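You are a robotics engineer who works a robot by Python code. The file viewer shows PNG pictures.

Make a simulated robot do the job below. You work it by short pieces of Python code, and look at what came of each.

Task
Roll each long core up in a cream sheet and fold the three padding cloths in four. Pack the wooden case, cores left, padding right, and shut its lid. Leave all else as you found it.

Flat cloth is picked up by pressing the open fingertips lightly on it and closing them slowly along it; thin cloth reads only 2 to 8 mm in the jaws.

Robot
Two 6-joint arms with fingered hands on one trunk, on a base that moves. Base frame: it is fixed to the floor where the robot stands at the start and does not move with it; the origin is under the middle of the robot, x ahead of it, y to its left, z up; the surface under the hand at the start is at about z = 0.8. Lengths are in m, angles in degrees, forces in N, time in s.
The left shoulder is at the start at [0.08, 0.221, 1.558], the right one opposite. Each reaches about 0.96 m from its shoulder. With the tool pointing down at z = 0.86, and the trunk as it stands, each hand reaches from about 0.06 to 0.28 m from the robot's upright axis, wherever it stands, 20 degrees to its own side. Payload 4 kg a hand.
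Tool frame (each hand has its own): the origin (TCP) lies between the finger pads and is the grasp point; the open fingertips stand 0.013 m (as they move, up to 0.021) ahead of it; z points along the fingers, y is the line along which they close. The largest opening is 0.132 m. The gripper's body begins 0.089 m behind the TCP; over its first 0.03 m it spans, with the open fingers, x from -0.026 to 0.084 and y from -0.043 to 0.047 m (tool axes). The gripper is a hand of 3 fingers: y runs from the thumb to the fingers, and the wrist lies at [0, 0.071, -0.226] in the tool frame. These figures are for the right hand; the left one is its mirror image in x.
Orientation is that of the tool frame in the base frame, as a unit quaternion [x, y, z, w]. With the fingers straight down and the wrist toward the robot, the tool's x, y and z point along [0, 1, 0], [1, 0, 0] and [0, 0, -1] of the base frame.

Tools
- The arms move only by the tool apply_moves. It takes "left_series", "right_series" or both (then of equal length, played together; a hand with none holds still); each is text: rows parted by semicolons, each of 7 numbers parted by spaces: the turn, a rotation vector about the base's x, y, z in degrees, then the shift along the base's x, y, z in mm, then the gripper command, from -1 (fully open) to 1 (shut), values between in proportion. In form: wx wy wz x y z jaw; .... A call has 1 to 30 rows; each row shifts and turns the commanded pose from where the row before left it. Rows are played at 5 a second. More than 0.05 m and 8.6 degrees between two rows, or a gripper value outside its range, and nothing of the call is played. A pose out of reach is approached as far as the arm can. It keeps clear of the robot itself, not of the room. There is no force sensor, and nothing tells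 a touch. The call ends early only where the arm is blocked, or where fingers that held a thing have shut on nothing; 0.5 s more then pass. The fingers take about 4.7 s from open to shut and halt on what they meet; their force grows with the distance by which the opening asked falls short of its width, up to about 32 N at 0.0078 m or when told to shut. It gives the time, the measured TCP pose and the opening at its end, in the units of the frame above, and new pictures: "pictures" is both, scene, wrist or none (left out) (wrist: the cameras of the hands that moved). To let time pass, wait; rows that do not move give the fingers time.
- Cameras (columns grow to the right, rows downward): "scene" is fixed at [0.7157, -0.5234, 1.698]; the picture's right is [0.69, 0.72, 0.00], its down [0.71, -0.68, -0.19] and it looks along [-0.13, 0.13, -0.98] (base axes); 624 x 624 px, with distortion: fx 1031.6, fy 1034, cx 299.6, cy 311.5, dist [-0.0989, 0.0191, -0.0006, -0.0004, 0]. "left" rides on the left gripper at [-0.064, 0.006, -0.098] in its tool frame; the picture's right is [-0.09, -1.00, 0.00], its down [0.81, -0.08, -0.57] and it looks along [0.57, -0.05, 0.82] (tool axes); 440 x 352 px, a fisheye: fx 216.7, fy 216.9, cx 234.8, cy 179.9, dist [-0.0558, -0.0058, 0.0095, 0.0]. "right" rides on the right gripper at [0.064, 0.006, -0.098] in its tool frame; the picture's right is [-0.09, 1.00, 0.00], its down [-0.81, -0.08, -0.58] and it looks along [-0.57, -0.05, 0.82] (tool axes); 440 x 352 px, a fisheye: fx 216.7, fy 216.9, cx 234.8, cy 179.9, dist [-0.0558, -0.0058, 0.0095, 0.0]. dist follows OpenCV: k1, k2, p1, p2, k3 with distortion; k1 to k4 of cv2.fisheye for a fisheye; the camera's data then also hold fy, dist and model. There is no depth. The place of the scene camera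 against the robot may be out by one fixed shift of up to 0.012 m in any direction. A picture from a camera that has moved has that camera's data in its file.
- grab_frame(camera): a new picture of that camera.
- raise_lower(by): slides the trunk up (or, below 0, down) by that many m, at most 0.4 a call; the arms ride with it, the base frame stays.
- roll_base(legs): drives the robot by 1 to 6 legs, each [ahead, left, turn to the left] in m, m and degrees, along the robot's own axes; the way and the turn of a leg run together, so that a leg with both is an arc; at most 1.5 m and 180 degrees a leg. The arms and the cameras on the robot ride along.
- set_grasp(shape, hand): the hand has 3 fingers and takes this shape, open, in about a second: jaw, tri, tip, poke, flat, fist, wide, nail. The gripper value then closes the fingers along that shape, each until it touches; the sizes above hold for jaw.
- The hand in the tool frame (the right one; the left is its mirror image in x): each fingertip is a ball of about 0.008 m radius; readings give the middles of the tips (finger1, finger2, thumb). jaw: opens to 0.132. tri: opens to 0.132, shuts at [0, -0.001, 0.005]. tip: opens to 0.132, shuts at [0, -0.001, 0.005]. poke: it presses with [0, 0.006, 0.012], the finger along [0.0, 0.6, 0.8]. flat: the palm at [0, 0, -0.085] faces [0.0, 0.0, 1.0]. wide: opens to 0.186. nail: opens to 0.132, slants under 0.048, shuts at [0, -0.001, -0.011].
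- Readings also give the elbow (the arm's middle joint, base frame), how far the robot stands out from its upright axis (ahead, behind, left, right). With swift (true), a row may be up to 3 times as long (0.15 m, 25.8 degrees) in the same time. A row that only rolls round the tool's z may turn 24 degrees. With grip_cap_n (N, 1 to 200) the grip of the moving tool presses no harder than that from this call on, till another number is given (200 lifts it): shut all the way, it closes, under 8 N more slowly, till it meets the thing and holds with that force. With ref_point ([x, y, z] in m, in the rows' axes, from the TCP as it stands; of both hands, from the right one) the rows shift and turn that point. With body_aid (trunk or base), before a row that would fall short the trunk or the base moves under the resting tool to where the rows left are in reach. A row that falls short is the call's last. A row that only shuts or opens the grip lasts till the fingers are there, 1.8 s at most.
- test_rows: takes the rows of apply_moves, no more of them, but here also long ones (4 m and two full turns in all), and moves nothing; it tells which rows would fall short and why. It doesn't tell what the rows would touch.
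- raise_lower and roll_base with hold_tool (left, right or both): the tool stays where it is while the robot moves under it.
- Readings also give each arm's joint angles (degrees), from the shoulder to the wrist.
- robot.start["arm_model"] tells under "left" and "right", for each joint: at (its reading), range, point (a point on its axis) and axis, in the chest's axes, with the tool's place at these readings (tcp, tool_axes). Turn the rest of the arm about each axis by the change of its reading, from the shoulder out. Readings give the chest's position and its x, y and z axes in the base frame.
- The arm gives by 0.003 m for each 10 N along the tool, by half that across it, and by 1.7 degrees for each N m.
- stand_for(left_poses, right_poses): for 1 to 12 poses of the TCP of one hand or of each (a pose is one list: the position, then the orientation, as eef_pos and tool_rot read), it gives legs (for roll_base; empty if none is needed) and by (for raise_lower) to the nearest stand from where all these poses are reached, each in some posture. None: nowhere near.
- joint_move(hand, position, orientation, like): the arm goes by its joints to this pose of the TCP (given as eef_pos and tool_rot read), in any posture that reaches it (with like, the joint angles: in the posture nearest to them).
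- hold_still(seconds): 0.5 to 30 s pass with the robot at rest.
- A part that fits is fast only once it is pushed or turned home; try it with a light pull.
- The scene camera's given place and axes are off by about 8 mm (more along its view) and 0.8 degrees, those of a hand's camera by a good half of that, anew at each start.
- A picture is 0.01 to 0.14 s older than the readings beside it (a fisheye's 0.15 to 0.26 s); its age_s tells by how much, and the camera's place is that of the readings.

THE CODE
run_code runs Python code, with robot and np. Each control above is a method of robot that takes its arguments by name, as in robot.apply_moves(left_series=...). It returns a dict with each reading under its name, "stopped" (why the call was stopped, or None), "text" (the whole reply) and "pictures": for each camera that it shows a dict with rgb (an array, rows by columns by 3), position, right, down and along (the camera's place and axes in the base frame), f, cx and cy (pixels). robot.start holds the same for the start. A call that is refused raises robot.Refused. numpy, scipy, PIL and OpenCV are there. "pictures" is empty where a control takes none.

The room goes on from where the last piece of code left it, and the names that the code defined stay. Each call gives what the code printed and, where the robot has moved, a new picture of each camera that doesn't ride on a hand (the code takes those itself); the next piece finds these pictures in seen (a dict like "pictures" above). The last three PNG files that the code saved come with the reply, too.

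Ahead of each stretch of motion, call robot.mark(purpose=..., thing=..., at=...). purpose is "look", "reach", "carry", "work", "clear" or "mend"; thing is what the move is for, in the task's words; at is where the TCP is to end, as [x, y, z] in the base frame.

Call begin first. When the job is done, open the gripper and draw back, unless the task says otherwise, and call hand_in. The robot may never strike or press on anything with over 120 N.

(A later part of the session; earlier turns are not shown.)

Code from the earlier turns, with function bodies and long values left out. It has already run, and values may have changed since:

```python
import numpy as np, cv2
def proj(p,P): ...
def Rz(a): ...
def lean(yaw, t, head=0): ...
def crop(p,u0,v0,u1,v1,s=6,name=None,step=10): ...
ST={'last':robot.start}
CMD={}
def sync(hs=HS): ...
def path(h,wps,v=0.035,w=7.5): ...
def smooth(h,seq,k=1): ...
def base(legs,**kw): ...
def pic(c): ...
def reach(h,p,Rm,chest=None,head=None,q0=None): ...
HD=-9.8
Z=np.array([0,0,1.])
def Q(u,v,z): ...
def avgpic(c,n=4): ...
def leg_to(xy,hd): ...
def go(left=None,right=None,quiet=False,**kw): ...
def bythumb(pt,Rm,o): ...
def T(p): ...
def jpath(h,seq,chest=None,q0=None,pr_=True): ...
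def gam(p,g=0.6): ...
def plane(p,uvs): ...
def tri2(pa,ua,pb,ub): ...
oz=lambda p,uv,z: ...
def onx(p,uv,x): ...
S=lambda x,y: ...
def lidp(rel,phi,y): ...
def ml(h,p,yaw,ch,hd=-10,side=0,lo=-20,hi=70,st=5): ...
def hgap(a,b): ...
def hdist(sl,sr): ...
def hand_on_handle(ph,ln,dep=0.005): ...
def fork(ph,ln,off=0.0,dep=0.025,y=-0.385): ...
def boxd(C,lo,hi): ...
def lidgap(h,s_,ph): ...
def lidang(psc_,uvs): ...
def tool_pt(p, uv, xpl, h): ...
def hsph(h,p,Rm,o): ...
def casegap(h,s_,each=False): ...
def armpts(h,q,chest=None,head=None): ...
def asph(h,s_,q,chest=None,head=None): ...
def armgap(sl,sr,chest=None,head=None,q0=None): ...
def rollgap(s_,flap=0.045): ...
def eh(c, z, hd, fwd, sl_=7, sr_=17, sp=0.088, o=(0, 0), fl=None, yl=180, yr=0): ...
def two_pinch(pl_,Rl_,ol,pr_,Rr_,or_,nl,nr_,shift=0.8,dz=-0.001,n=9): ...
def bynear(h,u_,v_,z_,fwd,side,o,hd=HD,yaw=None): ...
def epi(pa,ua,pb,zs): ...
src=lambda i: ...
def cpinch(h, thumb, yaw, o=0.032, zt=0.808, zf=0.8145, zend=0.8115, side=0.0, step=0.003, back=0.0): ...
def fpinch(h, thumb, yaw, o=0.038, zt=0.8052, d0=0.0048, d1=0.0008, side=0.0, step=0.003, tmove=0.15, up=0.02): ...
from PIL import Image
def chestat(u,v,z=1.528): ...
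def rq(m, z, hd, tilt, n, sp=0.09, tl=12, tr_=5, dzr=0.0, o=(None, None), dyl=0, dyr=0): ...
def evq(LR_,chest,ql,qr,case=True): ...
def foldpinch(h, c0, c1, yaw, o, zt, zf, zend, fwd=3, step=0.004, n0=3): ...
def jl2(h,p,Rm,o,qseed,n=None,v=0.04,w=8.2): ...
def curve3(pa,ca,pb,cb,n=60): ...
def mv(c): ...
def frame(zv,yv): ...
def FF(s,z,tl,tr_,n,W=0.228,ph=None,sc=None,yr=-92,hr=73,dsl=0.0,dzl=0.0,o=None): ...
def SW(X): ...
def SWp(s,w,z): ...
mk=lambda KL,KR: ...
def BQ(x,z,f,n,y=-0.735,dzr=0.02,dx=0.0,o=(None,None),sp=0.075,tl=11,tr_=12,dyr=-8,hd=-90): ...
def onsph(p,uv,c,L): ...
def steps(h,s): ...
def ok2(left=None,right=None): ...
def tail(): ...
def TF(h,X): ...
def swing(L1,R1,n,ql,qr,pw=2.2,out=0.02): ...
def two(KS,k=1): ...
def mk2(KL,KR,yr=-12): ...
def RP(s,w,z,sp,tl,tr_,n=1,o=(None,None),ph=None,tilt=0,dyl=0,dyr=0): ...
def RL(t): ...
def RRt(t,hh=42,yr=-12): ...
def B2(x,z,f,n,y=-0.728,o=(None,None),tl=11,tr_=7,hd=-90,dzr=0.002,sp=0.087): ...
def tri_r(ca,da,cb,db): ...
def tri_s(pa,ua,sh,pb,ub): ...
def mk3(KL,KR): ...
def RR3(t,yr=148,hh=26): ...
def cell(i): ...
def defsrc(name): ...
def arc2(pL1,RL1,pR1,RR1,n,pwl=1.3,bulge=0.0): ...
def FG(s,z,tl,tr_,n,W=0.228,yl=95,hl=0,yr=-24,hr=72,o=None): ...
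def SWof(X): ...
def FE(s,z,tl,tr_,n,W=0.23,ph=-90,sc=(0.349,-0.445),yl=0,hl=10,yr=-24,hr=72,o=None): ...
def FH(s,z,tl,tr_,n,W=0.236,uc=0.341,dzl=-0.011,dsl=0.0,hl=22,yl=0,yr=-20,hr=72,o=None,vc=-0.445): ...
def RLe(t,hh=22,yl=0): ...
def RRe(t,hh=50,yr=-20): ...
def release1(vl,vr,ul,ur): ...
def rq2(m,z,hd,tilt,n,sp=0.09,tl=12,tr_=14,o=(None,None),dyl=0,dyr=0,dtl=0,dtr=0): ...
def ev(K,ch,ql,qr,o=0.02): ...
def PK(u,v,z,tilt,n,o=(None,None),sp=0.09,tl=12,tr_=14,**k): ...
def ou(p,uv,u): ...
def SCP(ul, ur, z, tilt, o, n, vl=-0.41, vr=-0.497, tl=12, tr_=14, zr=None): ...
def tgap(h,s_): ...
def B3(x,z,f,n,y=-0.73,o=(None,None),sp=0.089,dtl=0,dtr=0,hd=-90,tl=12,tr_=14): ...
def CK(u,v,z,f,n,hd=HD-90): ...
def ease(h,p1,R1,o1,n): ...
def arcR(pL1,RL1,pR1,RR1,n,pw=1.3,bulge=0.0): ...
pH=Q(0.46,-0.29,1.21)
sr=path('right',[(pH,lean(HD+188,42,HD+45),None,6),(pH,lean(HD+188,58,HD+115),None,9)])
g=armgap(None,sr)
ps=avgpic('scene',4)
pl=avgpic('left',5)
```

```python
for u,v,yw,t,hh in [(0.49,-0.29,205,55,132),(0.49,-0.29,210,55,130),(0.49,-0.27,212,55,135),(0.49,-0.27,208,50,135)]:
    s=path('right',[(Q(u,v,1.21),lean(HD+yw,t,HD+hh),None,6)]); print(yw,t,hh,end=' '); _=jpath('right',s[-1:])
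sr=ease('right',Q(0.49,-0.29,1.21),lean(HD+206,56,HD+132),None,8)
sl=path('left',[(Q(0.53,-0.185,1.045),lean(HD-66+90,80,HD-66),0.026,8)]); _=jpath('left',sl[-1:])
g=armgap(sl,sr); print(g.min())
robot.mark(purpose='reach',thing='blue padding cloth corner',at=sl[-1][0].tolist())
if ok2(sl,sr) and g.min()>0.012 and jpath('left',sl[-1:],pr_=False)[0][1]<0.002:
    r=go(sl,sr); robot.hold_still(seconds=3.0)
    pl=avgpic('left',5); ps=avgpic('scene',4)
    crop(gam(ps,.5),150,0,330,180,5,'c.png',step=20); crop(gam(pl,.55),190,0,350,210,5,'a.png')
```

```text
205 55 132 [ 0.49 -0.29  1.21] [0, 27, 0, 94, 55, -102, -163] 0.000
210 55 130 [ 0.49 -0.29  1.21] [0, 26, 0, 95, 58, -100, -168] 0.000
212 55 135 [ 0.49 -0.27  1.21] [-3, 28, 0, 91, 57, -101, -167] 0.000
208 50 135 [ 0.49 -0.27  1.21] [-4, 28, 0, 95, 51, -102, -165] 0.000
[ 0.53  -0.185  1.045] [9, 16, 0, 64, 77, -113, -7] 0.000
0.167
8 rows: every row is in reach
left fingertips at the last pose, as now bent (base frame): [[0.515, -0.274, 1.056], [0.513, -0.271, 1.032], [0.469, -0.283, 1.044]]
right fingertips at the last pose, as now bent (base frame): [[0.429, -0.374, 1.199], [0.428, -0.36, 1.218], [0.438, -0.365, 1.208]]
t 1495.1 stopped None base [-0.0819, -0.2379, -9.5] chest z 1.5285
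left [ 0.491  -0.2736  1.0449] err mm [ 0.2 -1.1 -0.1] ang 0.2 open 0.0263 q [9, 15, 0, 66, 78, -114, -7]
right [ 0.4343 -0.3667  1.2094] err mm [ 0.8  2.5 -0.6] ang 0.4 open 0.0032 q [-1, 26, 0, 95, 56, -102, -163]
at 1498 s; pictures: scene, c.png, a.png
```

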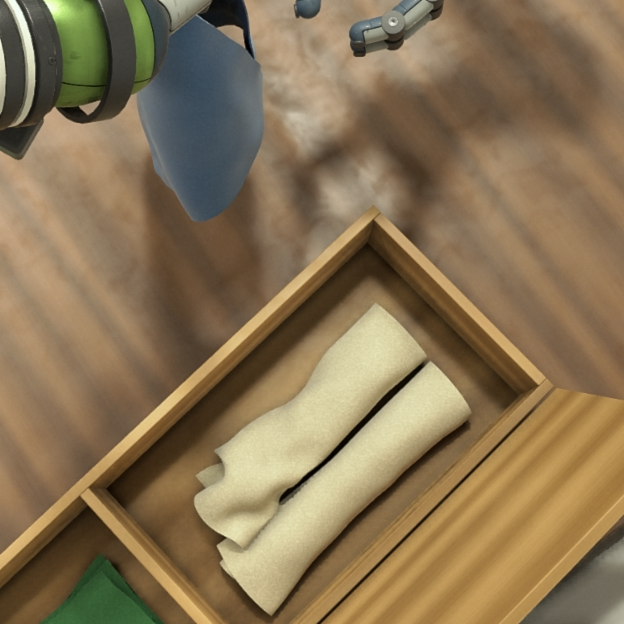

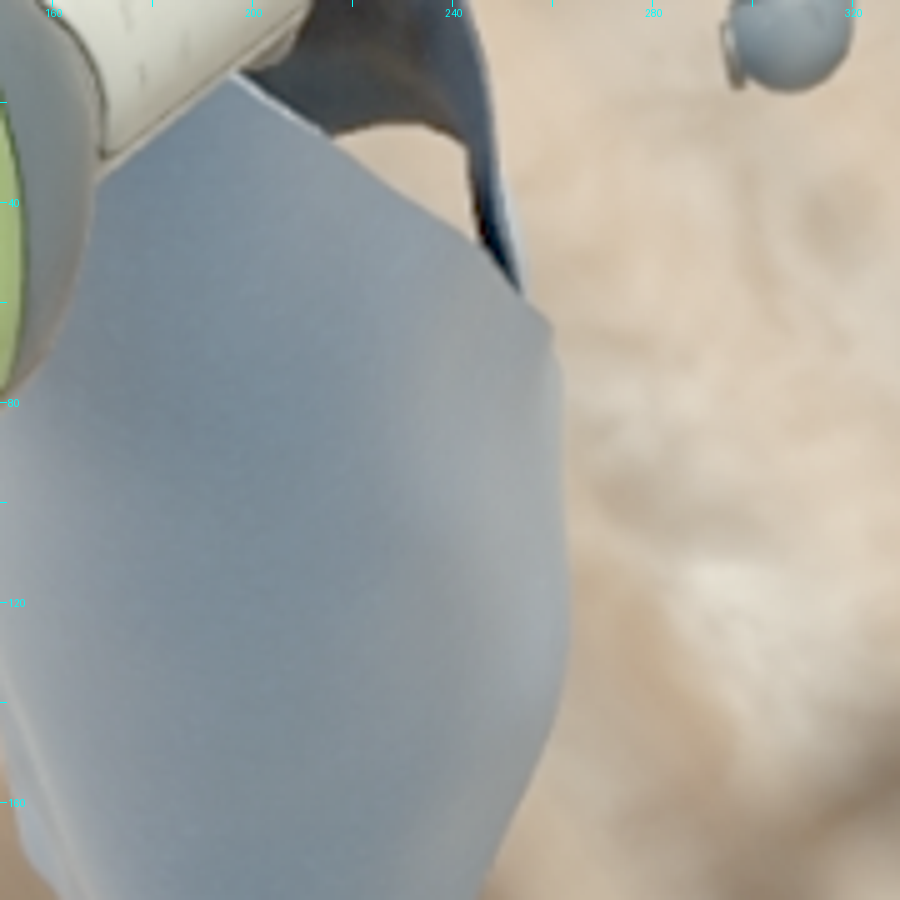

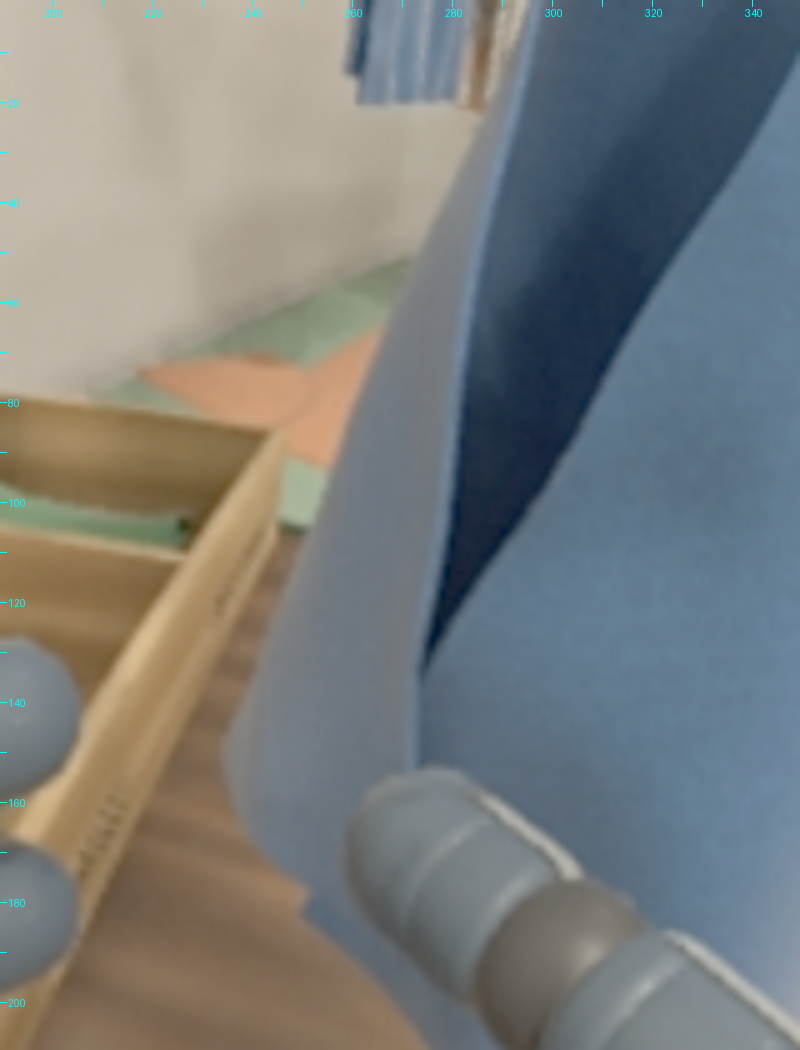

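```python
g=CMD['right'][0]
E=curve3(pl,[(296,5),(289,32),(283,62),(280,92),(277,118),(273,138),(272,154)],ps,[(196,14),(216,27),(244,47),(254,58),(260,65)])
for x in E: print(T(x).round(3),round(float(np.linalg.norm(x-g)),3),TF('left',x))
print('z flap edge')
E2=curve3(pl,[(349,12),(325,50),(304,85),(285,115),(274,134)],ps,[(238,-10),(244,5),(248,25),(252,45),(255,58)])
for x in E2: print(T(x).round(3),round(float(np.linalg.norm(x-g)),3),TF('left',x))
for z in (0.98,0.99,1.0,1.01): Y=oz(ps,(260,66),z); print(T(Y).round(3),round(float(np.linalg.norm(Y-g)),3),proj(pl,Y).round(0))
X,e=tri2(ps,(263,125),pl,(241,165)); print('bottom edge',T(X).round(3),e)
X,e=tri2(ps,(204,221),pl,(234,150)); print('bulge',T(X).round(3),e)
```

```text
[296.   5.] [211.  24.] [ 0.533 -0.282  1.137] 0.0
[289.  32.] [227.  35.] [ 0.533 -0.273  1.112] 0.0002
[283.  62.] [239.  44.] [ 0.532 -0.265  1.089] 0.0001
[280.  92.] [246.  50.] [ 0.529 -0.258  1.067] 0.0001
[277. 118.] [251.  55.] [ 0.526 -0.254  1.048] 0.0
[273. 138.] [256.  60.] [ 0.525 -0.25   1.032] 0.0
[272. 154.] [258.  63.] [ 0.522 -0.247  1.019] 0.0
[ 0.533 -0.282  1.137] 0.085 [[-0.1058 -0.0365  0.0721]]
[ 0.533 -0.273  1.112] 0.108 [[-0.0804 -0.0327  0.0684]]
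[ 0.532 -0.265  1.089] 0.131 [[-0.0556 -0.0304  0.0649]]
[ 0.529 -0.258  1.067] 0.152 [[-0.0329 -0.0309  0.0618]]
[ 0.526 -0.254  1.048] 0.17 [[-0.0131 -0.0315  0.0598]]
[ 0.525 -0.25   1.032] 0.186 [[ 0.0029 -0.0309  0.0586]]
[ 0.522 -0.247  1.019] 0.198 [[ 0.0158 -0.0322  0.0571]]
z flap edge
[349.  12.] [238. -10.] [ 0.507 -0.253  1.133] 0.0267
[325.  50.] [238. -10.] [ 0.507 -0.249  1.107] 0.0044
[304.  85.] [245.  12.] [ 0.512 -0.247  1.081] 0.0
[285. 115.] [251.  41.] [ 0.52  -0.25   1.054] 0.0
[274. 134.] [255.  58.] [ 0.525 -0.25   1.036] 0.0006
[ 0.507 -0.253  1.133] 0.087 [[-0.0961 -0.0485  0.0366]]
[ 0.507 -0.249  1.107] 0.112 [[-0.0697 -0.0473  0.0377]]
[ 0.512 -0.247  1.081] 0.138 [[-0.0438 -0.0415  0.043 ]]
[ 0.52  -0.25   1.054] 0.164 [[-0.0184 -0.0351  0.0526]]
[ 0.525 -0.25   1.036] 0.182 [[-0.0008 -0.0313  0.0581]]
[ 0.511 -0.239  0.98 ] 0.237 [271. 197.]
[ 0.515 -0.241  0.99 ] 0.227 [270. 187.]
[ 0.519 -0.243  1.   ] 0.217 [269. 175.]
[ 0.523 -0.246  1.01 ] 0.208 [268. 164.]
bottom edge [ 0.551 -0.263  0.983] 0.0009843852529997745
bulge [ 0.582 -0.332  0.944] 0.01163902970265691
at 1498 s; pictures: none, as the robot has not moved
```

```python
def HV(hd): return Rz(HD+hd)@np.array([1,0,0.]),Rz(HD+hd+90)@np.array([1,0,0.])
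f,n_=HV(-76); RG=lean(HD-76+90,85,HD-76); Ee=Q(0.532,-0.266,1.092)
p1=bythumb(Ee-0.035*f-0.006*n_,RG,0.032); p2=bythumb(Ee-0.01*f-0.011*n_,RG,0.032); p3=bythumb(Ee+0.018*f-0.009*n_,RG,0.032)
sl=path('left',[(p1,RG,0.032,5),(p2,None,None,3),(p3,None,None,4)]); _=jpath('left',sl[4::3]+sl[-1:]); g=armgap(sl,None); print(g.min())
if ok2(sl,None) and g.min()>0.012:
    r=go(sl,None); robot.hold_still(seconds=1.0)
    pl=avgpic('left',4); ps=avgpic('scene',3)
    crop(gam(ps,.5),150,0,330,180,5,'c.png',step=20); crop(gam(pl,.55),160,60,360,300,4,'a.png',step=20)
```

```text
[ 0.541 -0.224  1.092] [4, 23, 0, 58, 81, -115, -9] 0.029
[ 0.542 -0.249  1.092] [1, 23, 0, 58, 81, -115, -8] 0.010
[ 0.548 -0.269  1.092] [-1, 25, 0, 56, 81, -114, -9] 0.000
[ 0.55  -0.276  1.092] [-2, 25, 0, 55, 82, -113, -9] 0.000
0.088
12 rows: left hand would fall short: row 3, 4, 5 (row 3: joint 5 at its end (1 is at the shoulder); short by 0.012 m and 3.0 degrees; another posture of the arm reaches the last pose; with body_aid the robot looks for a place from which the rows are in reach)
left fingertips at the last pose, as now bent (base frame): [[0.517, -0.371, 1.104], [0.517, -0.368, 1.08], [0.473, -0.372, 1.092]]
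at 1498 s; pictures: scene
```

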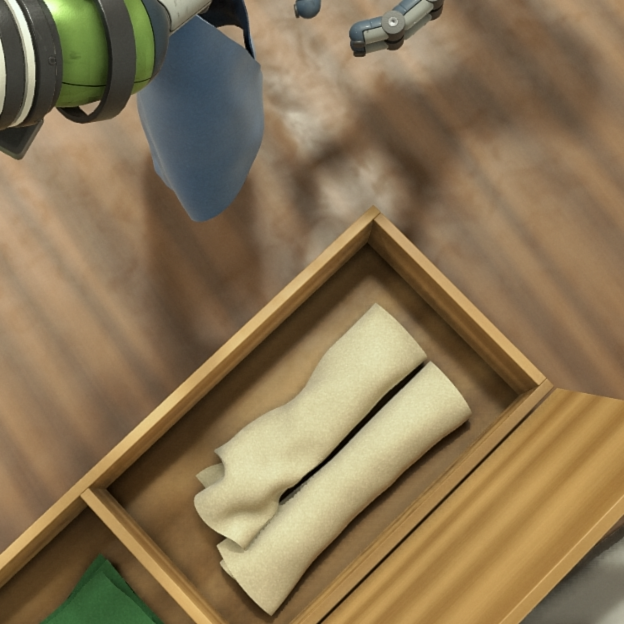

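```python
RG1=lean(HD-69+90,83,HD-69); RG2=lean(HD-73+90,84,HD-73); RG=lean(HD-75+90,85,HD-75)
p1=bythumb(Ee-0.035*f-0.006*n_,RG1,0.032); p2=bythumb(Ee-0.01*f-0.011*n_,RG2,0.032); p3=bythumb(Ee+0.018*f-0.009*n_,RG,0.032)
sl=path('left',[(p1,RG1,0.032,5),(p2,RG2,None,3),(p3,RG,None,4)]); g=armgap(sl,None); print(g.min())
if ok2(sl,None) and g.min()>0.012:
    r=go(sl,None); robot.hold_still(seconds=1.0)
    pl=avgpic('left',4); ps=avgpic('scene',3)
    crop(gam(ps,.5),150,0,330,180,5,'c.png',step=20); crop(gam(pl,.55),160,60,360,300,4,'a.png',step=20)
```

```text
0.087
12 rows: every row is in reach
left fingertips at the last pose, as now bent (base frame): [[0.517, -0.37, 1.104], [0.517, -0.368, 1.08], [0.473, -0.372, 1.092]]
t 1501.4 stopped None base [-0.0819, -0.2379, -9.5] chest z 1.5285
left [ 0.4961 -0.3661  1.0925] err mm [ 0.8 -1.   0.2] ang 0.4 open 0.0304 q [-1, 23, 0, 59, 82, -113, -8]
right [ 0.4344 -0.367   1.2094] err mm [ 0.9  2.2 -0.6] ang 0.5 open 0.0032 q [-1, 26, 0, 95, 56, -102, -163]
at 1503 s; pictures: scene, c.png, a.png
```

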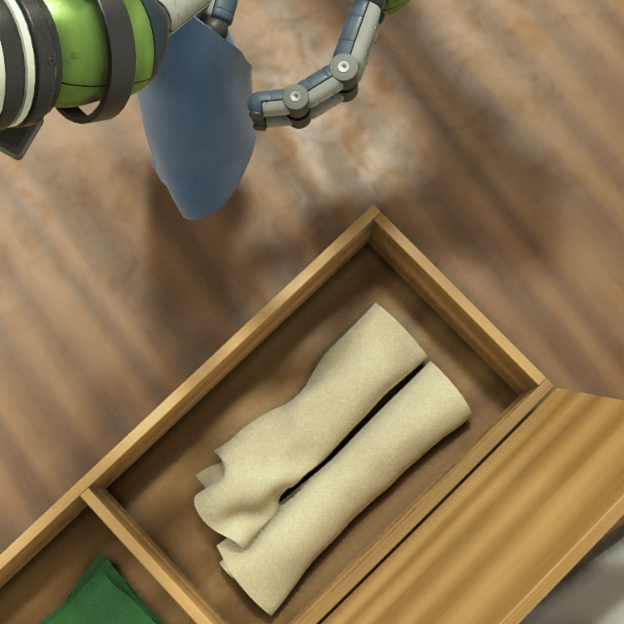

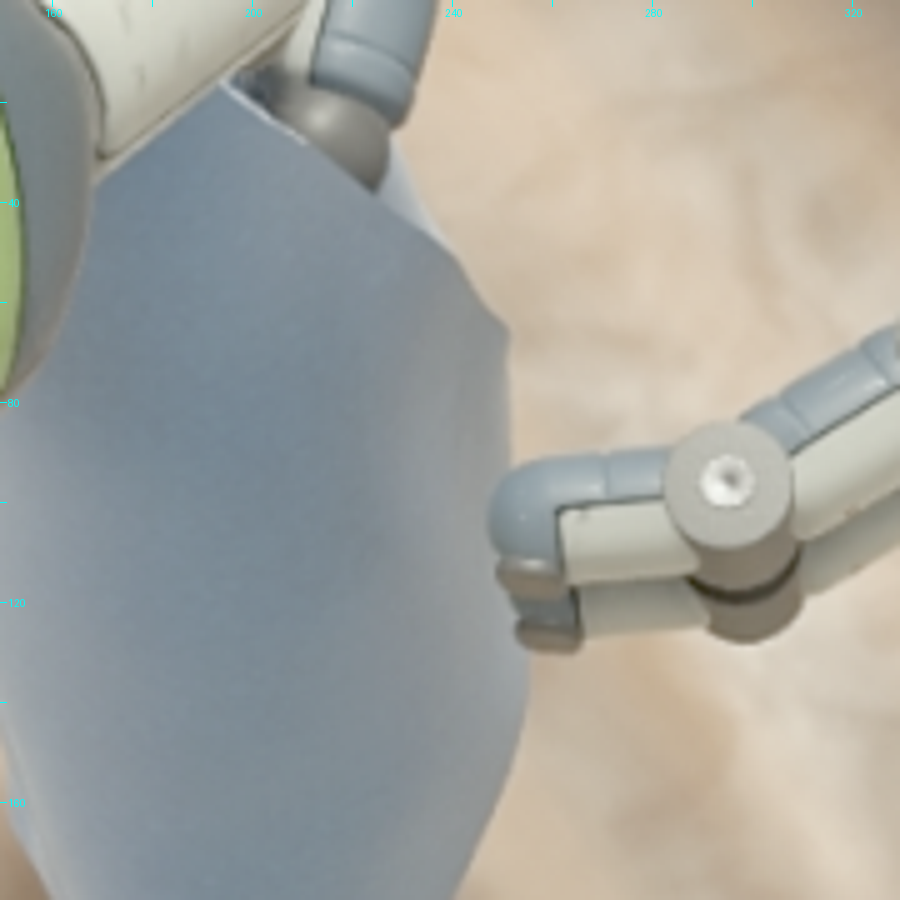

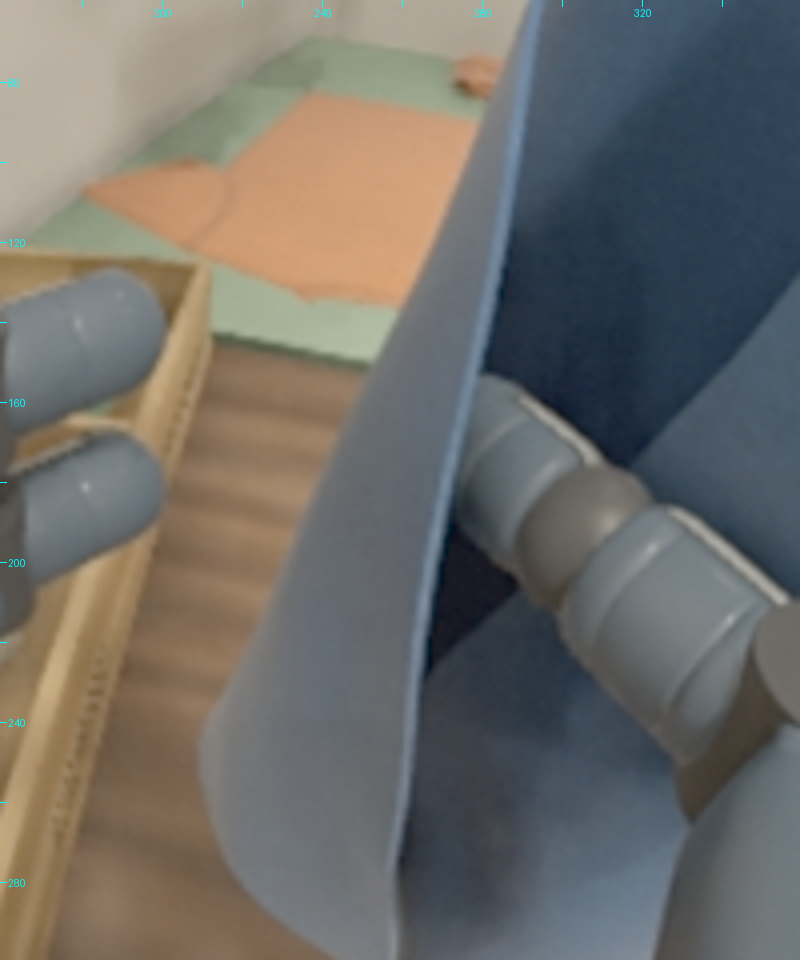

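```python
RG=lean(HD-64+90,84,HD-64); f2,n2=HV(-64)
th=Ee+0.018*f-0.009*n_
th1=th+0.024*n_+0.002*Z; th2=Q(0.565,-0.262,1.065)
sl=smooth('left',path('left',[(bythumb(th1,lean(HD-70+90,85,HD-70),0.024),lean(HD-70+90,85,HD-70),0.024,5),(bythumb(th2,RG,0.018),RG,0.018,6)]),1); _=jpath('left',sl[4:5]+sl[-1:]); print(np.linalg.norm(th2-CMD['right'][0]),np.linalg.norm(th-CMD['right'][0]))
if ok2(sl,None):
    r=go(sl,None); robot.hold_still(seconds=1.0)
    pl=avgpic('left',4); ps=avgpic('scene',3)
    crop(gam(ps,.5),150,0,370,220,4,'c.png',step=20); crop(gam(pl,.55),160,60,380,350,3,'a.png',step=20)
```

```text
[ 0.568 -0.269  1.093] [-1, 24, 0, 58, 83, -109, -7] 0.000
[ 0.579 -0.251  1.065] [1, 22, 0, 56, 82, -104, -9] 0.000
0.16563212248836276 0.12392899810246391
11 rows: every row is in reach
left fingertips at the last pose, as now bent (base frame): [[0.553, -0.346, 1.077], [0.552, -0.344, 1.053], [0.505, -0.358, 1.065]]
t 1505.7 stopped None base [-0.0819, -0.2379, -9.5] chest z 1.5285
left [ 0.5286 -0.3471  1.065 ] err mm [ 0.7 -1.5 -0.4] ang 0.4 open 0.016 q [1, 21, 0, 58, 82, -104, -9]
right [ 0.4345 -0.367   1.2093] err mm [ 1.   2.2 -0.7] ang 0.5 open 0.0032 q [-1, 26, 0, 95, 56, -102, -163]
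at 1507 s; pictures: scene, c.png, a.png
```

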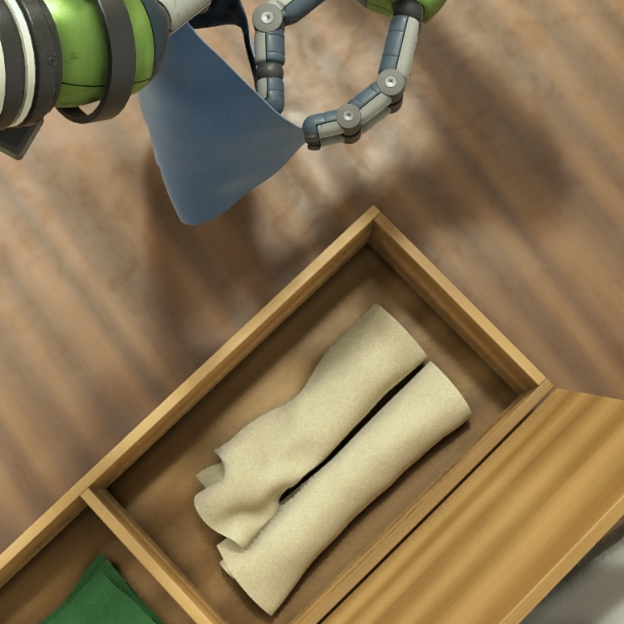

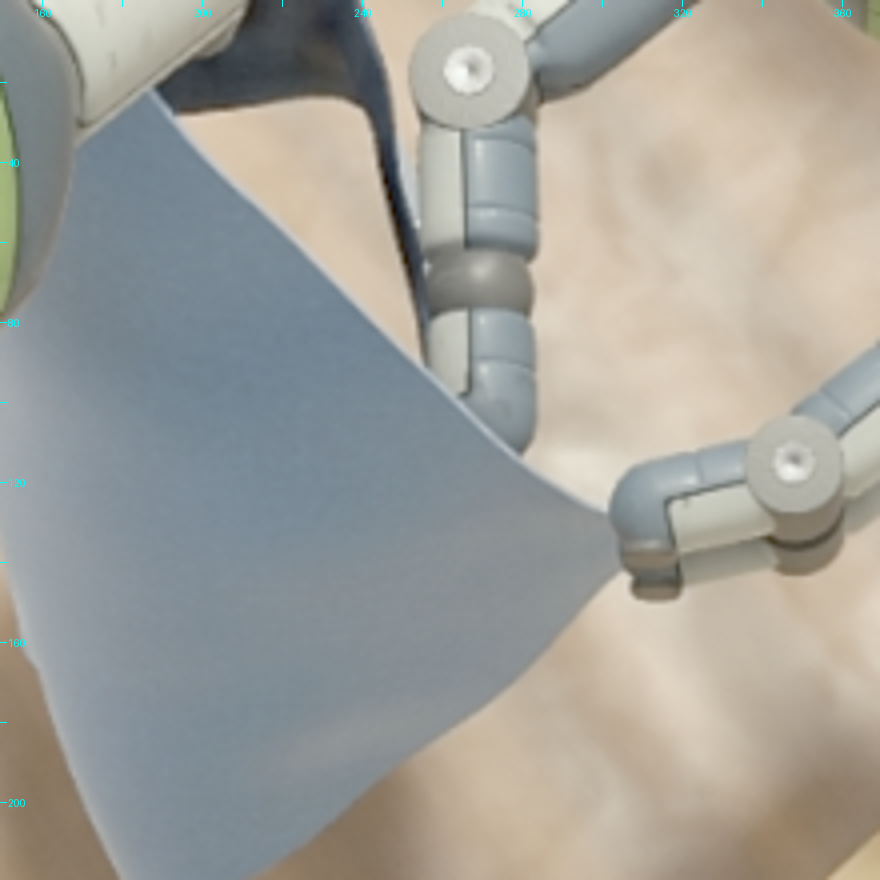

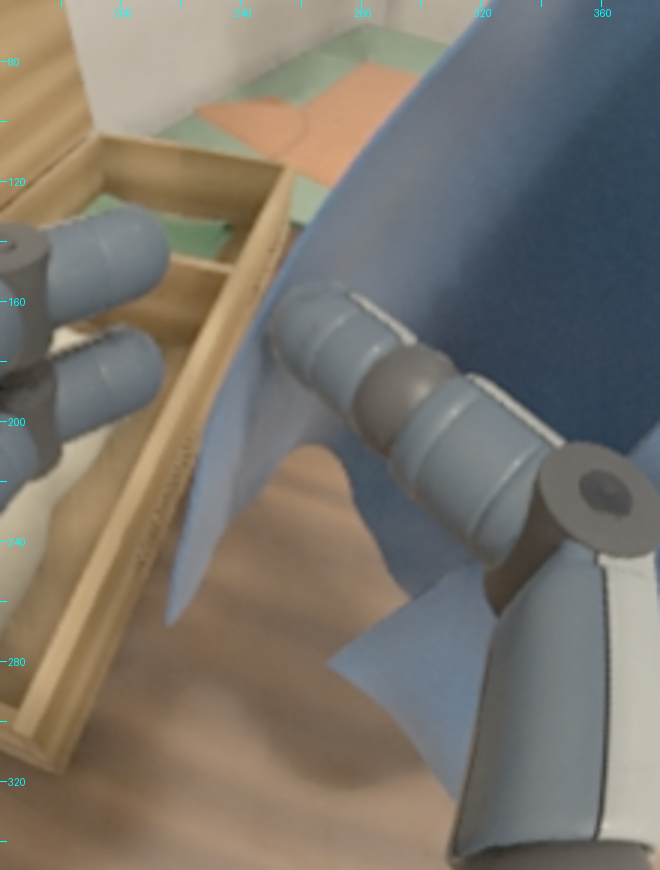

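```python
g=CMD['right'][0]
E=curve3(pl,[(319,68),(284,108),(256,147),(236,180),(226,205),(219,240),(215,267)],ps,[(186,21),(202,40),(226,62),(258,94),(280,114),(302,128),(312,133),(320,136)])
for x in E: print(T(x).round(3),round(float(np.linalg.norm(x-g)),3),TF('left',x))
E2=curve3(pl,[(228,244),(240,226),(255,210)],ps,[(312,134),(304,143),(275,172),(243,195),(215,218)])
for x in E2: print('bottom',T(x).round(3),TF('left',x))
```

```text
[319.  68.] [228.  64.] [ 0.554 -0.284  1.121] 0.0001
[284. 108.] [253.  89.] [ 0.566 -0.276  1.097] 0.0
[256. 147.] [272. 107.] [ 0.574 -0.268  1.074] 0.0001
[236. 180.] [288. 119.] [ 0.58  -0.26   1.054] 0.0001
[226. 205.] [298. 125.] [ 0.582 -0.254  1.038] 0.0001
[219. 240.] [307. 131.] [ 0.581 -0.245  1.012] 0.0
[215. 267.] [315. 134.] [ 0.579 -0.236  0.987] 0.0
[ 0.554 -0.284  1.121] 0.109 [[-0.0576 -0.0375  0.013 ]]
[ 0.566 -0.276  1.097] 0.137 [[-0.0332 -0.0231  0.0134]]
[ 0.574 -0.268  1.074] 0.161 [[-0.0102 -0.0118  0.0125]]
[ 0.58  -0.26   1.054] 0.182 [[ 0.0102 -0.003   0.0101]]
[ 0.582 -0.254  1.038] 0.198 [[0.0267 0.0016 0.007 ]]
[ 0.581 -0.245  1.012] 0.223 [[0.0536 0.0046 0.0013]]
[ 0.579 -0.236  0.987] 0.246 [[ 0.0793  0.0065 -0.0048]]
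[228. 244.] [287. 160.] [ 0.582 -0.263  0.98 ] 0.0
[240. 226.] [256. 185.] [ 0.583 -0.291  0.972] 0.0001
[255. 210.] [215. 218.] [ 0.582 -0.328  0.958] 0.0018
bottom [ 0.582 -0.263  0.98 ] [[ 0.0834 -0.0029  0.0214]]
bottom [ 0.583 -0.291  0.972] [[ 0.0885 -0.0139  0.0475]]
bottom [ 0.582 -0.328  0.958] [[ 0.099  -0.0311  0.0818]]
at 1507 s; pictures: none, as the robot has not moved
```

```python
RG=lean(HD-76+90,88,HD-76); RGm=lean(HD-70+90,86,HD-70)
sl=smooth('left',path('left',[(bythumb(Q(0.565,-0.268,1.048),RGm,0.022),RGm,0.022,3),(bythumb(Q(0.567,-0.259,1.001),RG,0.022),RG,0.022,6)]),1); _=jpath('left',sl[2:3]+sl[-1:]); print(min(casegap('left',s) for s in sl))
if ok2(sl,None):
    r=go(sl,None); robot.hold_still(seconds=1.0)
    pl=avgpic('left',4); ps=avgpic('scene',3)
    crop(gam(ps,.5),180,40,380,240,4,'c.png',step=20); crop(gam(pl,.55),160,60,340,260,4,'a.png',step=20)
```

```text
[ 0.582 -0.257  1.048] [0, 32, 0, 35, 79, -108, -22] 0.000
[ 0.585 -0.25   1.001] [1, 46, 0, 2, 68, -109, -45] 0.047
0.09843714265031123
9 rows: left hand would fall short: row 6, 7, 8, 9 (row 6: the arm is stretched; short by 0.009 m and 1.0 degrees; the last pose is in reach with the trunk moved by -0.35 m; with body_aid the robot looks for a place from which the rows are in reach)
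left fingertips at the last pose, as now bent (base frame): [[0.551, -0.352, 1.013], [0.551, -0.351, 0.989], [0.517, -0.353, 1.001]]
at 1507 s; pictures: scene
```

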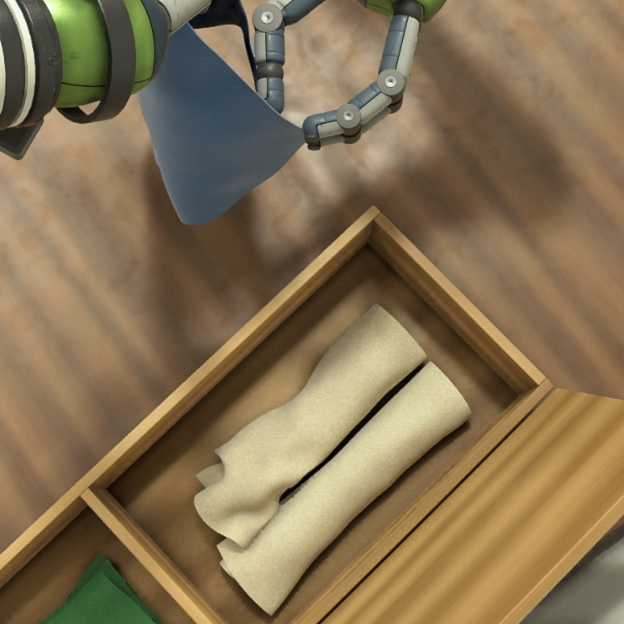

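```python
RG=lean(HD-72+90,84,HD-72); RGm=lean(HD-68+90,84,HD-68); dz=0.058
sl=smooth('left',path('left',[(bythumb(Q(0.565,-0.268,1.048+dz/3),RGm,0.022),RGm,0.022,3),(bythumb(Q(0.567,-0.259,1.001+dz),RG,0.022),RG,0.022,6)]),1)
sr=path('right',[(CMD['right'][0]+dz*Z,None,None,9)]); _=jpath('left',sl[2:3]+sl[-1:]); _=jpath('right',sr[-1:])
if ok2(sl,sr):
    r=go(sl,sr); robot.hold_still(seconds=1.0)
    pl=avgpic('left',4); ps=avgpic('scene',3)
    crop(gam(ps,.5),180,20,380,220,4,'c.png',step=20); crop(gam(pl,.55),160,60,340,260,4,'a.png',step=20)
```

```text
[ 0.581 -0.256  1.067] [0, 26, 0, 50, 81, -107, -12] 0.000
[ 0.584 -0.249  1.059] [1, 32, 0, 38, 77, -110, -19] 0.000
[ 0.49  -0.29   1.268] [0, 31, 0, 97, 58, -106, -157] 0.000
9 rows: every row is in reach
left fingertips at the last pose, as now bent (base frame): [[0.55, -0.35, 1.071], [0.55, -0.348, 1.047], [0.517, -0.353, 1.059]]
right fingertips at the last pose, as now bent (base frame): [[0.43, -0.374, 1.257], [0.428, -0.36, 1.276], [0.438, -0.365, 1.265]]
t 1510.0 stopped None base [-0.0819, -0.2379, -9.5] chest z 1.5285
left [ 0.5338 -0.3464  1.0597] err mm [ 0.4 -1.4  0.3] ang 0.1 open 0.022 q [1, 30, 0, 43, 78, -111, -17]
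right [ 0.4343 -0.3676  1.2665] err mm [ 0.8  1.6 -1.5] ang 0.5 open 0.0032 q [-1, 30, 0, 99, 57, -106, -156]
at 1511 s; pictures: scene, c.png, a.png
```

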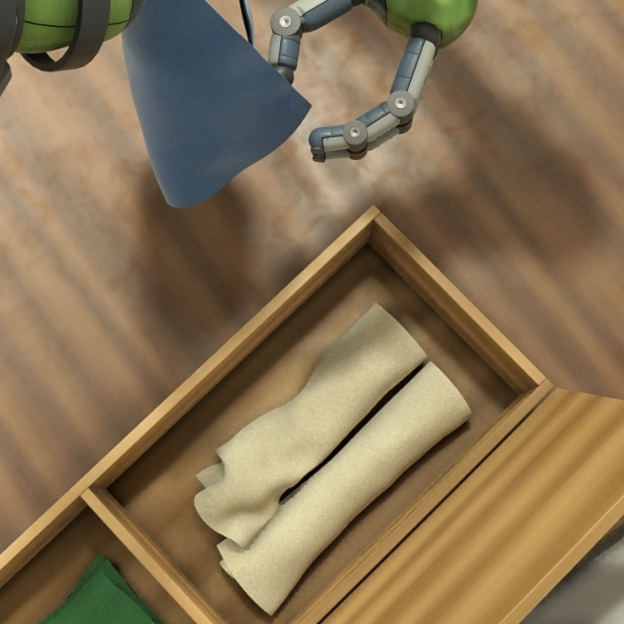

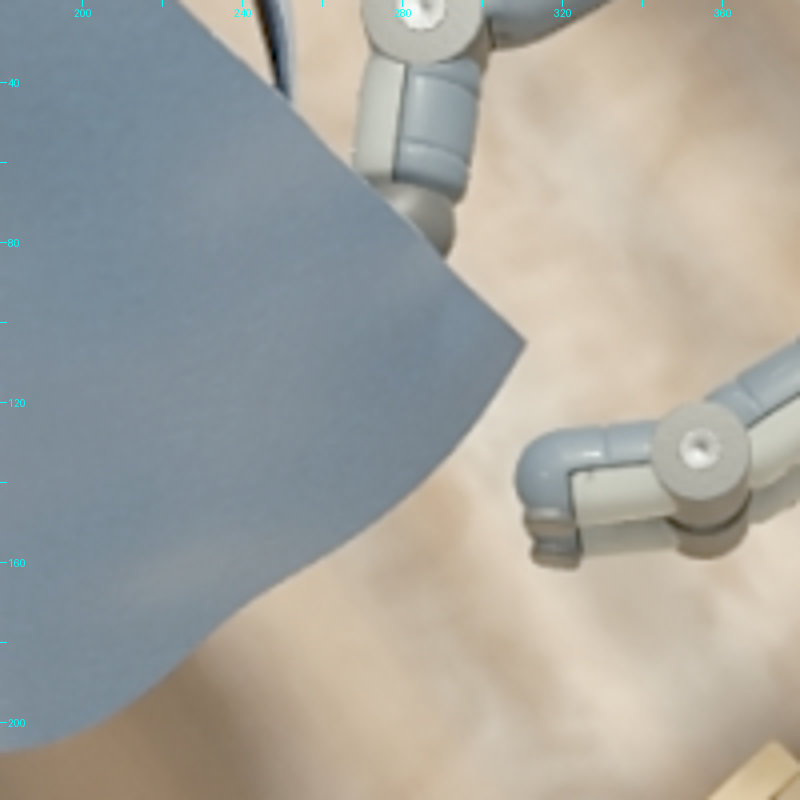

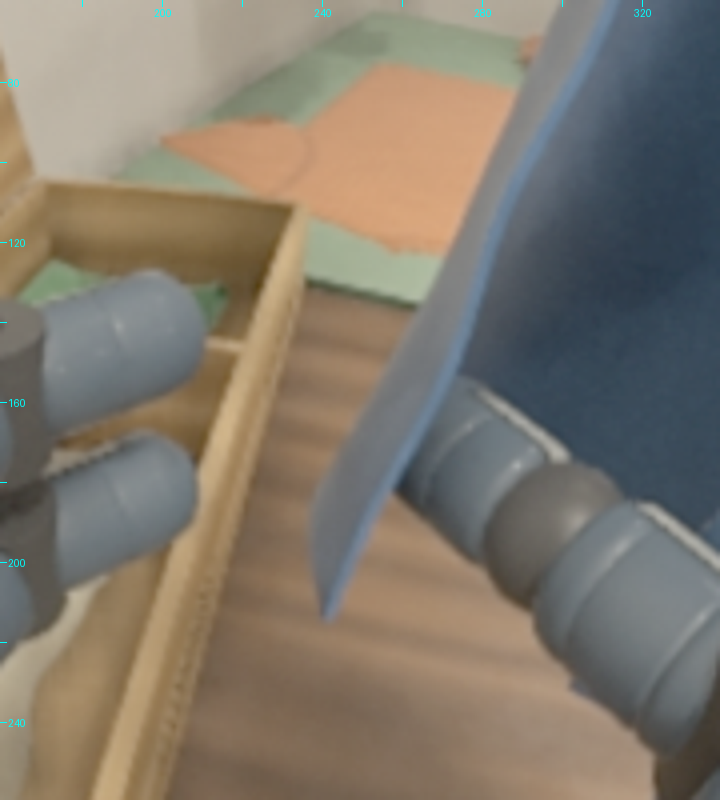

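```python
X,e=tri2(ps,(311,105),pl,(241.5,214)); t=TF('left',X)[0]; print(t,e)
E=curve3(pl,[(289,104),(275,143),(258,180)],ps,[(224,20),(252,44),(270,64),(291,84),(311,105)]); print(TF('left',E))
E=curve3(pl,[(238,190)],ps,[(311,105),(296,128),(275,150),(240,172)]); print(TF('left',E))
```

```text
[ 0.017  -0.0053 -0.0097] 0.002895624567258591
[289. 104.] [277.  71.] [ 0.565 -0.257  1.1  ] 0.0001
[275. 143.] [286.  80.] [ 0.567 -0.252  1.082] 0.0001
[258. 180.] [297.  90.] [ 0.57  -0.246  1.064] 0.0001
[[-0.0402 -0.0208 -0.0023]
 [-0.0225 -0.0173 -0.0051]
 [-0.004  -0.0122 -0.0076]]
[238. 190.] [278. 147.] [ 0.585 -0.272  1.029] 0.0
[[ 0.0279 -0.0063  0.0248]]
at 1511 s; pictures: none, as the robot has not moved
```

```python
p,Rm,_=CMD['left']; pt=p+Rm@np.array([0.003,-0.009,0.003])
sl=path('left',[(pt,None,0.0,5),(None,None,None,2)])
r=go(sl,None); robot.hold_still(seconds=0.5); pl=avgpic('left',3); crop(gam(pl,.55),170,80,320,240,5,'a.png'); print(np.linalg.norm(CMD['left'][0]-CMD['right'][0]))
```

```text
t 1513.2 stopped None base [-0.0819, -0.2379, -9.5] chest z 1.5285
left [ 0.5249 -0.3504  1.0563] err mm [ 0.1 -1.5  0.2] ang 0.1 open 0.0 q [1, 28, 0, 45, 78, -110, -16]
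right [ 0.4342 -0.3677  1.2665] err mm [ 0.7  1.5 -1.5] ang 0.5 open 0.0032 q [-1, 30, 0, 99, 57, -106, -156]
0.2316216703979556
at 1514 s; pictures: scene, a.png
```

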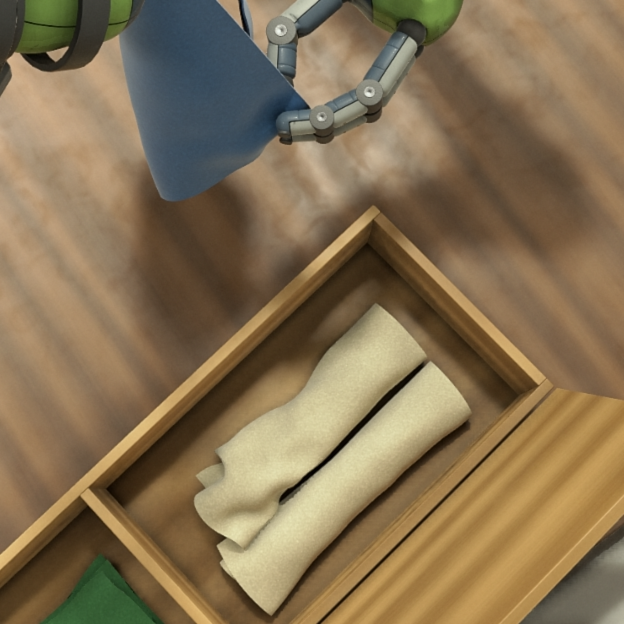

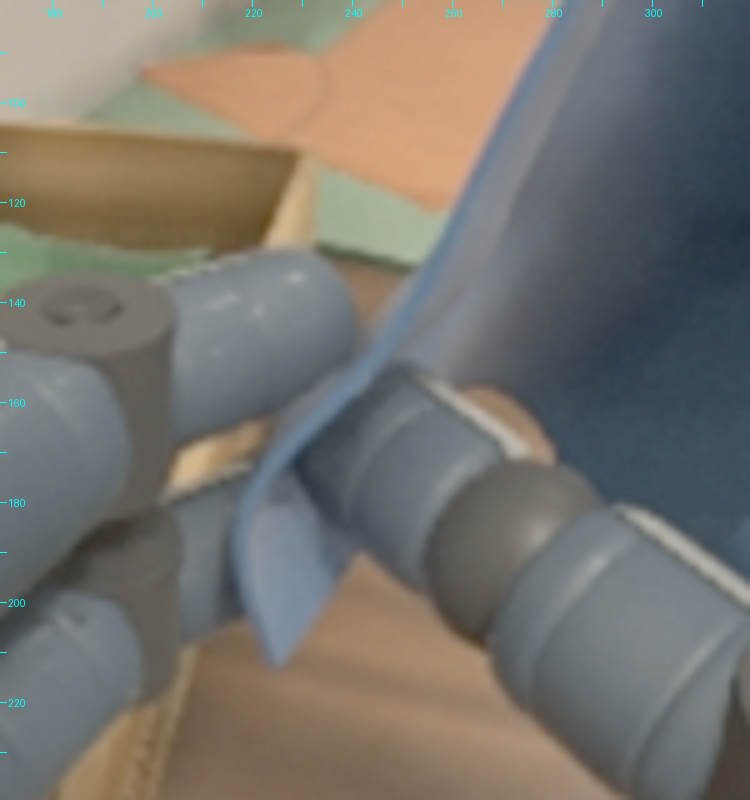

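```python
print(ST['last']['left_fingertips'])
ch=chestat(-0.115,-0.25,1.528); VC=-0.255
keys=[(-0.06,1.085,54,28),(-0.025,1.04,42,26),(0.035,0.985,32,24),(0.09,0.92,26,22),(0.05,0.868,24,20),(-0.03,0.824,20,16),(-0.09,0.825,12,10)]
for hr in (72,40,10):
  print('hr',hr)
  for s,z,tl,tr_ in keys:
    best=None
    for yr in range(-20,-121,-10):
        R_=FE(s,z,tl,tr_,1,sc=(0.341,VC),yr=yr,hr=hr,W=0.228)[1]
        q,e=reach('right',R_[0],R_[1],chest=ch,head=HD,q0=[-45,-10,0,120,-30,-50,-160])
        if e<0.001 and q[6]>-168 and q[6]<0: best=(yr,np.round(q).astype(int).tolist()); break
    print('  ',s,z,best)
```

```text
[[-0.0125, 0.0055, 0.0079], [0.0124, 0.0035, 0.0063], [-0.0002, -0.0066, 0.0049]]
hr 72
   -0.06 1.085 (-50, [-66, -12, 0, 127, -39, -71, -165])
   -0.025 1.04 (-50, [-62, -19, 0, 126, -37, -63, -163])
   0.035 0.985 (-50, [-52, -27, 0, 123, -32, -48, -165])
   0.09 0.92 (-60, [-42, -32, 0, 115, -38, -35, -152])
   0.05 0.868 (-50, [-46, -26, 0, 104, -32, -31, -160])
   -0.03 0.824 (-40, [-53, -15, 0, 90, -25, -31, -167])
   -0.09 0.825 (-40, [-55, -7, 0, 85, -18, -36, -167])
hr 40
   -0.06 1.085 (-60, [-67, -2, 0, 119, -44, -89, -164])
   -0.025 1.04 (-60, [-63, -9, 0, 120, -41, -81, -161])
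   0.035 0.985 (-60, [-56, -19, 0, 119, -38, -68, -159])
   0.09 0.92 (-60, [-46, -25, 0, 113, -35, -52, -160])
   0.05 0.868 (-50, [-48, -20, 0, 102, -29, -46, -166])
   -0.03 0.824 (-50, [-55, -10, 0, 87, -32, -45, -154])
   -0.09 0.825 (-50, [-57, -3, 0, 82, -27, -45, -153])
hr 10
   -0.06 1.085 (-70, [-63, 6, 0, 112, -42, -101, -162])
   -0.025 1.04 (-60, [-58, -2, 0, 115, -33, -92, -168])
   0.035 0.985 (-60, [-52, -12, 0, 116, -29, -80, -168])
   0.09 0.92 (-70, [-45, -19, 0, 110, -34, -67, -156])
   0.05 0.868 (-60, [-47, -14, 0, 99, -28, -59, -160])
   -0.03 0.824 (-50, [-53, -6, 0, 85, -23, -52, -162])
   -0.09 0.825 (-50, [-56, -1, 0, 80, -21, -49, -158])
at 1514 s; pictures: none, as the robot has not moved
```

```python
Wb=0.229
L1,R1=FE(-0.06,1.085,52,28,1,W=Wb,sc=(0.342+0.075,VC),hl=22,yr=-60,hr=72)
sl,sr=arc2(L1[0],L1[1],R1[0],R1[1],18,pwl=1.0)
_=jpath('left',sl[::4]+sl[-1:]); _=jpath('right',sr[::3]+sr[-1:]); g=armgap(sl,sr); print(g.min())
robot.mark(purpose='work',thing='blue padding cloth',at=L1[0].tolist())
if ok2(sl,sr) and g.min()>0.012:
    r=go(sl,sr)
    if not r['bad']:
        r=base([leg_to(Q(-0.115,-0.25,0),HD)]); robot.hold_still(seconds=1.5)
        pl=avgpic('left',2); pr=avgpic('right',2); ps=pic('scene')
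        Image.fromarray(np.hstack([gam(pl)['rgb'],gam(pr)['rgb']])).resize((1760,704),Image.LANCZOS).save('b.png'); print(T(CMD['left'][0]),T(CMD['right'][0]))
```

```text
[ 0.576 -0.254  1.056] [1, 30, 0, 43, 73, -110, -21] 0.000
[ 0.568 -0.243  1.062] [0, 28, 0, 58, 56, -112, -32] 0.000
[ 0.554 -0.225  1.071] [-1, 22, 0, 76, 39, -113, -44] 0.000
[ 0.54  -0.206  1.08 ] [-3, 17, 0, 92, 23, -110, -58] 0.000
[ 0.532 -0.196  1.085] [-6, 10, 0, 104, 8, -100, -72] 0.000
[ 0.532 -0.195  1.085] [-7, 9, 0, 107, 5, -96, -75] 0.000
[ 0.488 -0.289  1.268] [-1, 30, 0, 101, 55, -106, -158] 0.000
[ 0.458 -0.28   1.259] [-5, 25, 0, 115, 44, -108, -161] 0.000
[ 0.403 -0.262  1.231] [-14, 15, 0, 130, 29, -106, -166] 0.000
[ 0.346 -0.237  1.178] [-30, 1, 0, 139, 8, -94, -169] 0.000
[ 0.315 -0.214  1.124] [-48, -9, 0, 137, -15, -80, -164] 0.000
[ 0.304 -0.198  1.091] [-62, -12, 0, 131, -36, -74, -157] 0.000
[ 0.302 -0.195  1.085] [-69, -12, 0, 126, -48, -74, -154] 0.000
0.038
18 rows: every row is in reach
left fingertips at the last pose, as now bent (base frame): [[0.479, -0.291, 1.081], [0.502, -0.29, 1.088], [0.493, -0.283, 1.077]]
right fingertips at the last pose, as now bent (base frame): [[0.266, -0.255, 1.084], [0.26, -0.233, 1.076], [0.27, -0.24, 1.085]]
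t 1518.2 stopped None base [-0.0819, -0.2379, -9.5] chest z 1.5285
left [ 0.4897 -0.2835  1.0854] err mm [-0.9 -0.9  0.4] ang 0.2 open 0.0 q [-7, 8, 0, 108, 5, -97, -75]
right [ 0.2653 -0.2417  1.0839] err mm [ 0.4  1.9 -1.1] ang 0.3 open 0.0034 q [-70, -11, 0, 126, -48, -75, -153]
t 1520.4 stopped None base [-0.1581, -0.2266, -9.9] chest z 1.5284
left [ 0.4173 -0.2742  1.0843] err mm [0. 0. 0.] ang 0.0 open 0.0 q [-7, 8, 0, 108, 5, -97, -75]
right [ 0.193  -0.231   1.0828] err mm [0. 0. 0.] ang 0.0 open 0.0034 q [-69, -11, 0, 126, -48, -75, -153]
[ 0.45788216 -0.19917042  1.0843    ] [ 0.22950212 -0.19477879  1.0828    ]
at 1523 s; pictures: scene, b.png
```

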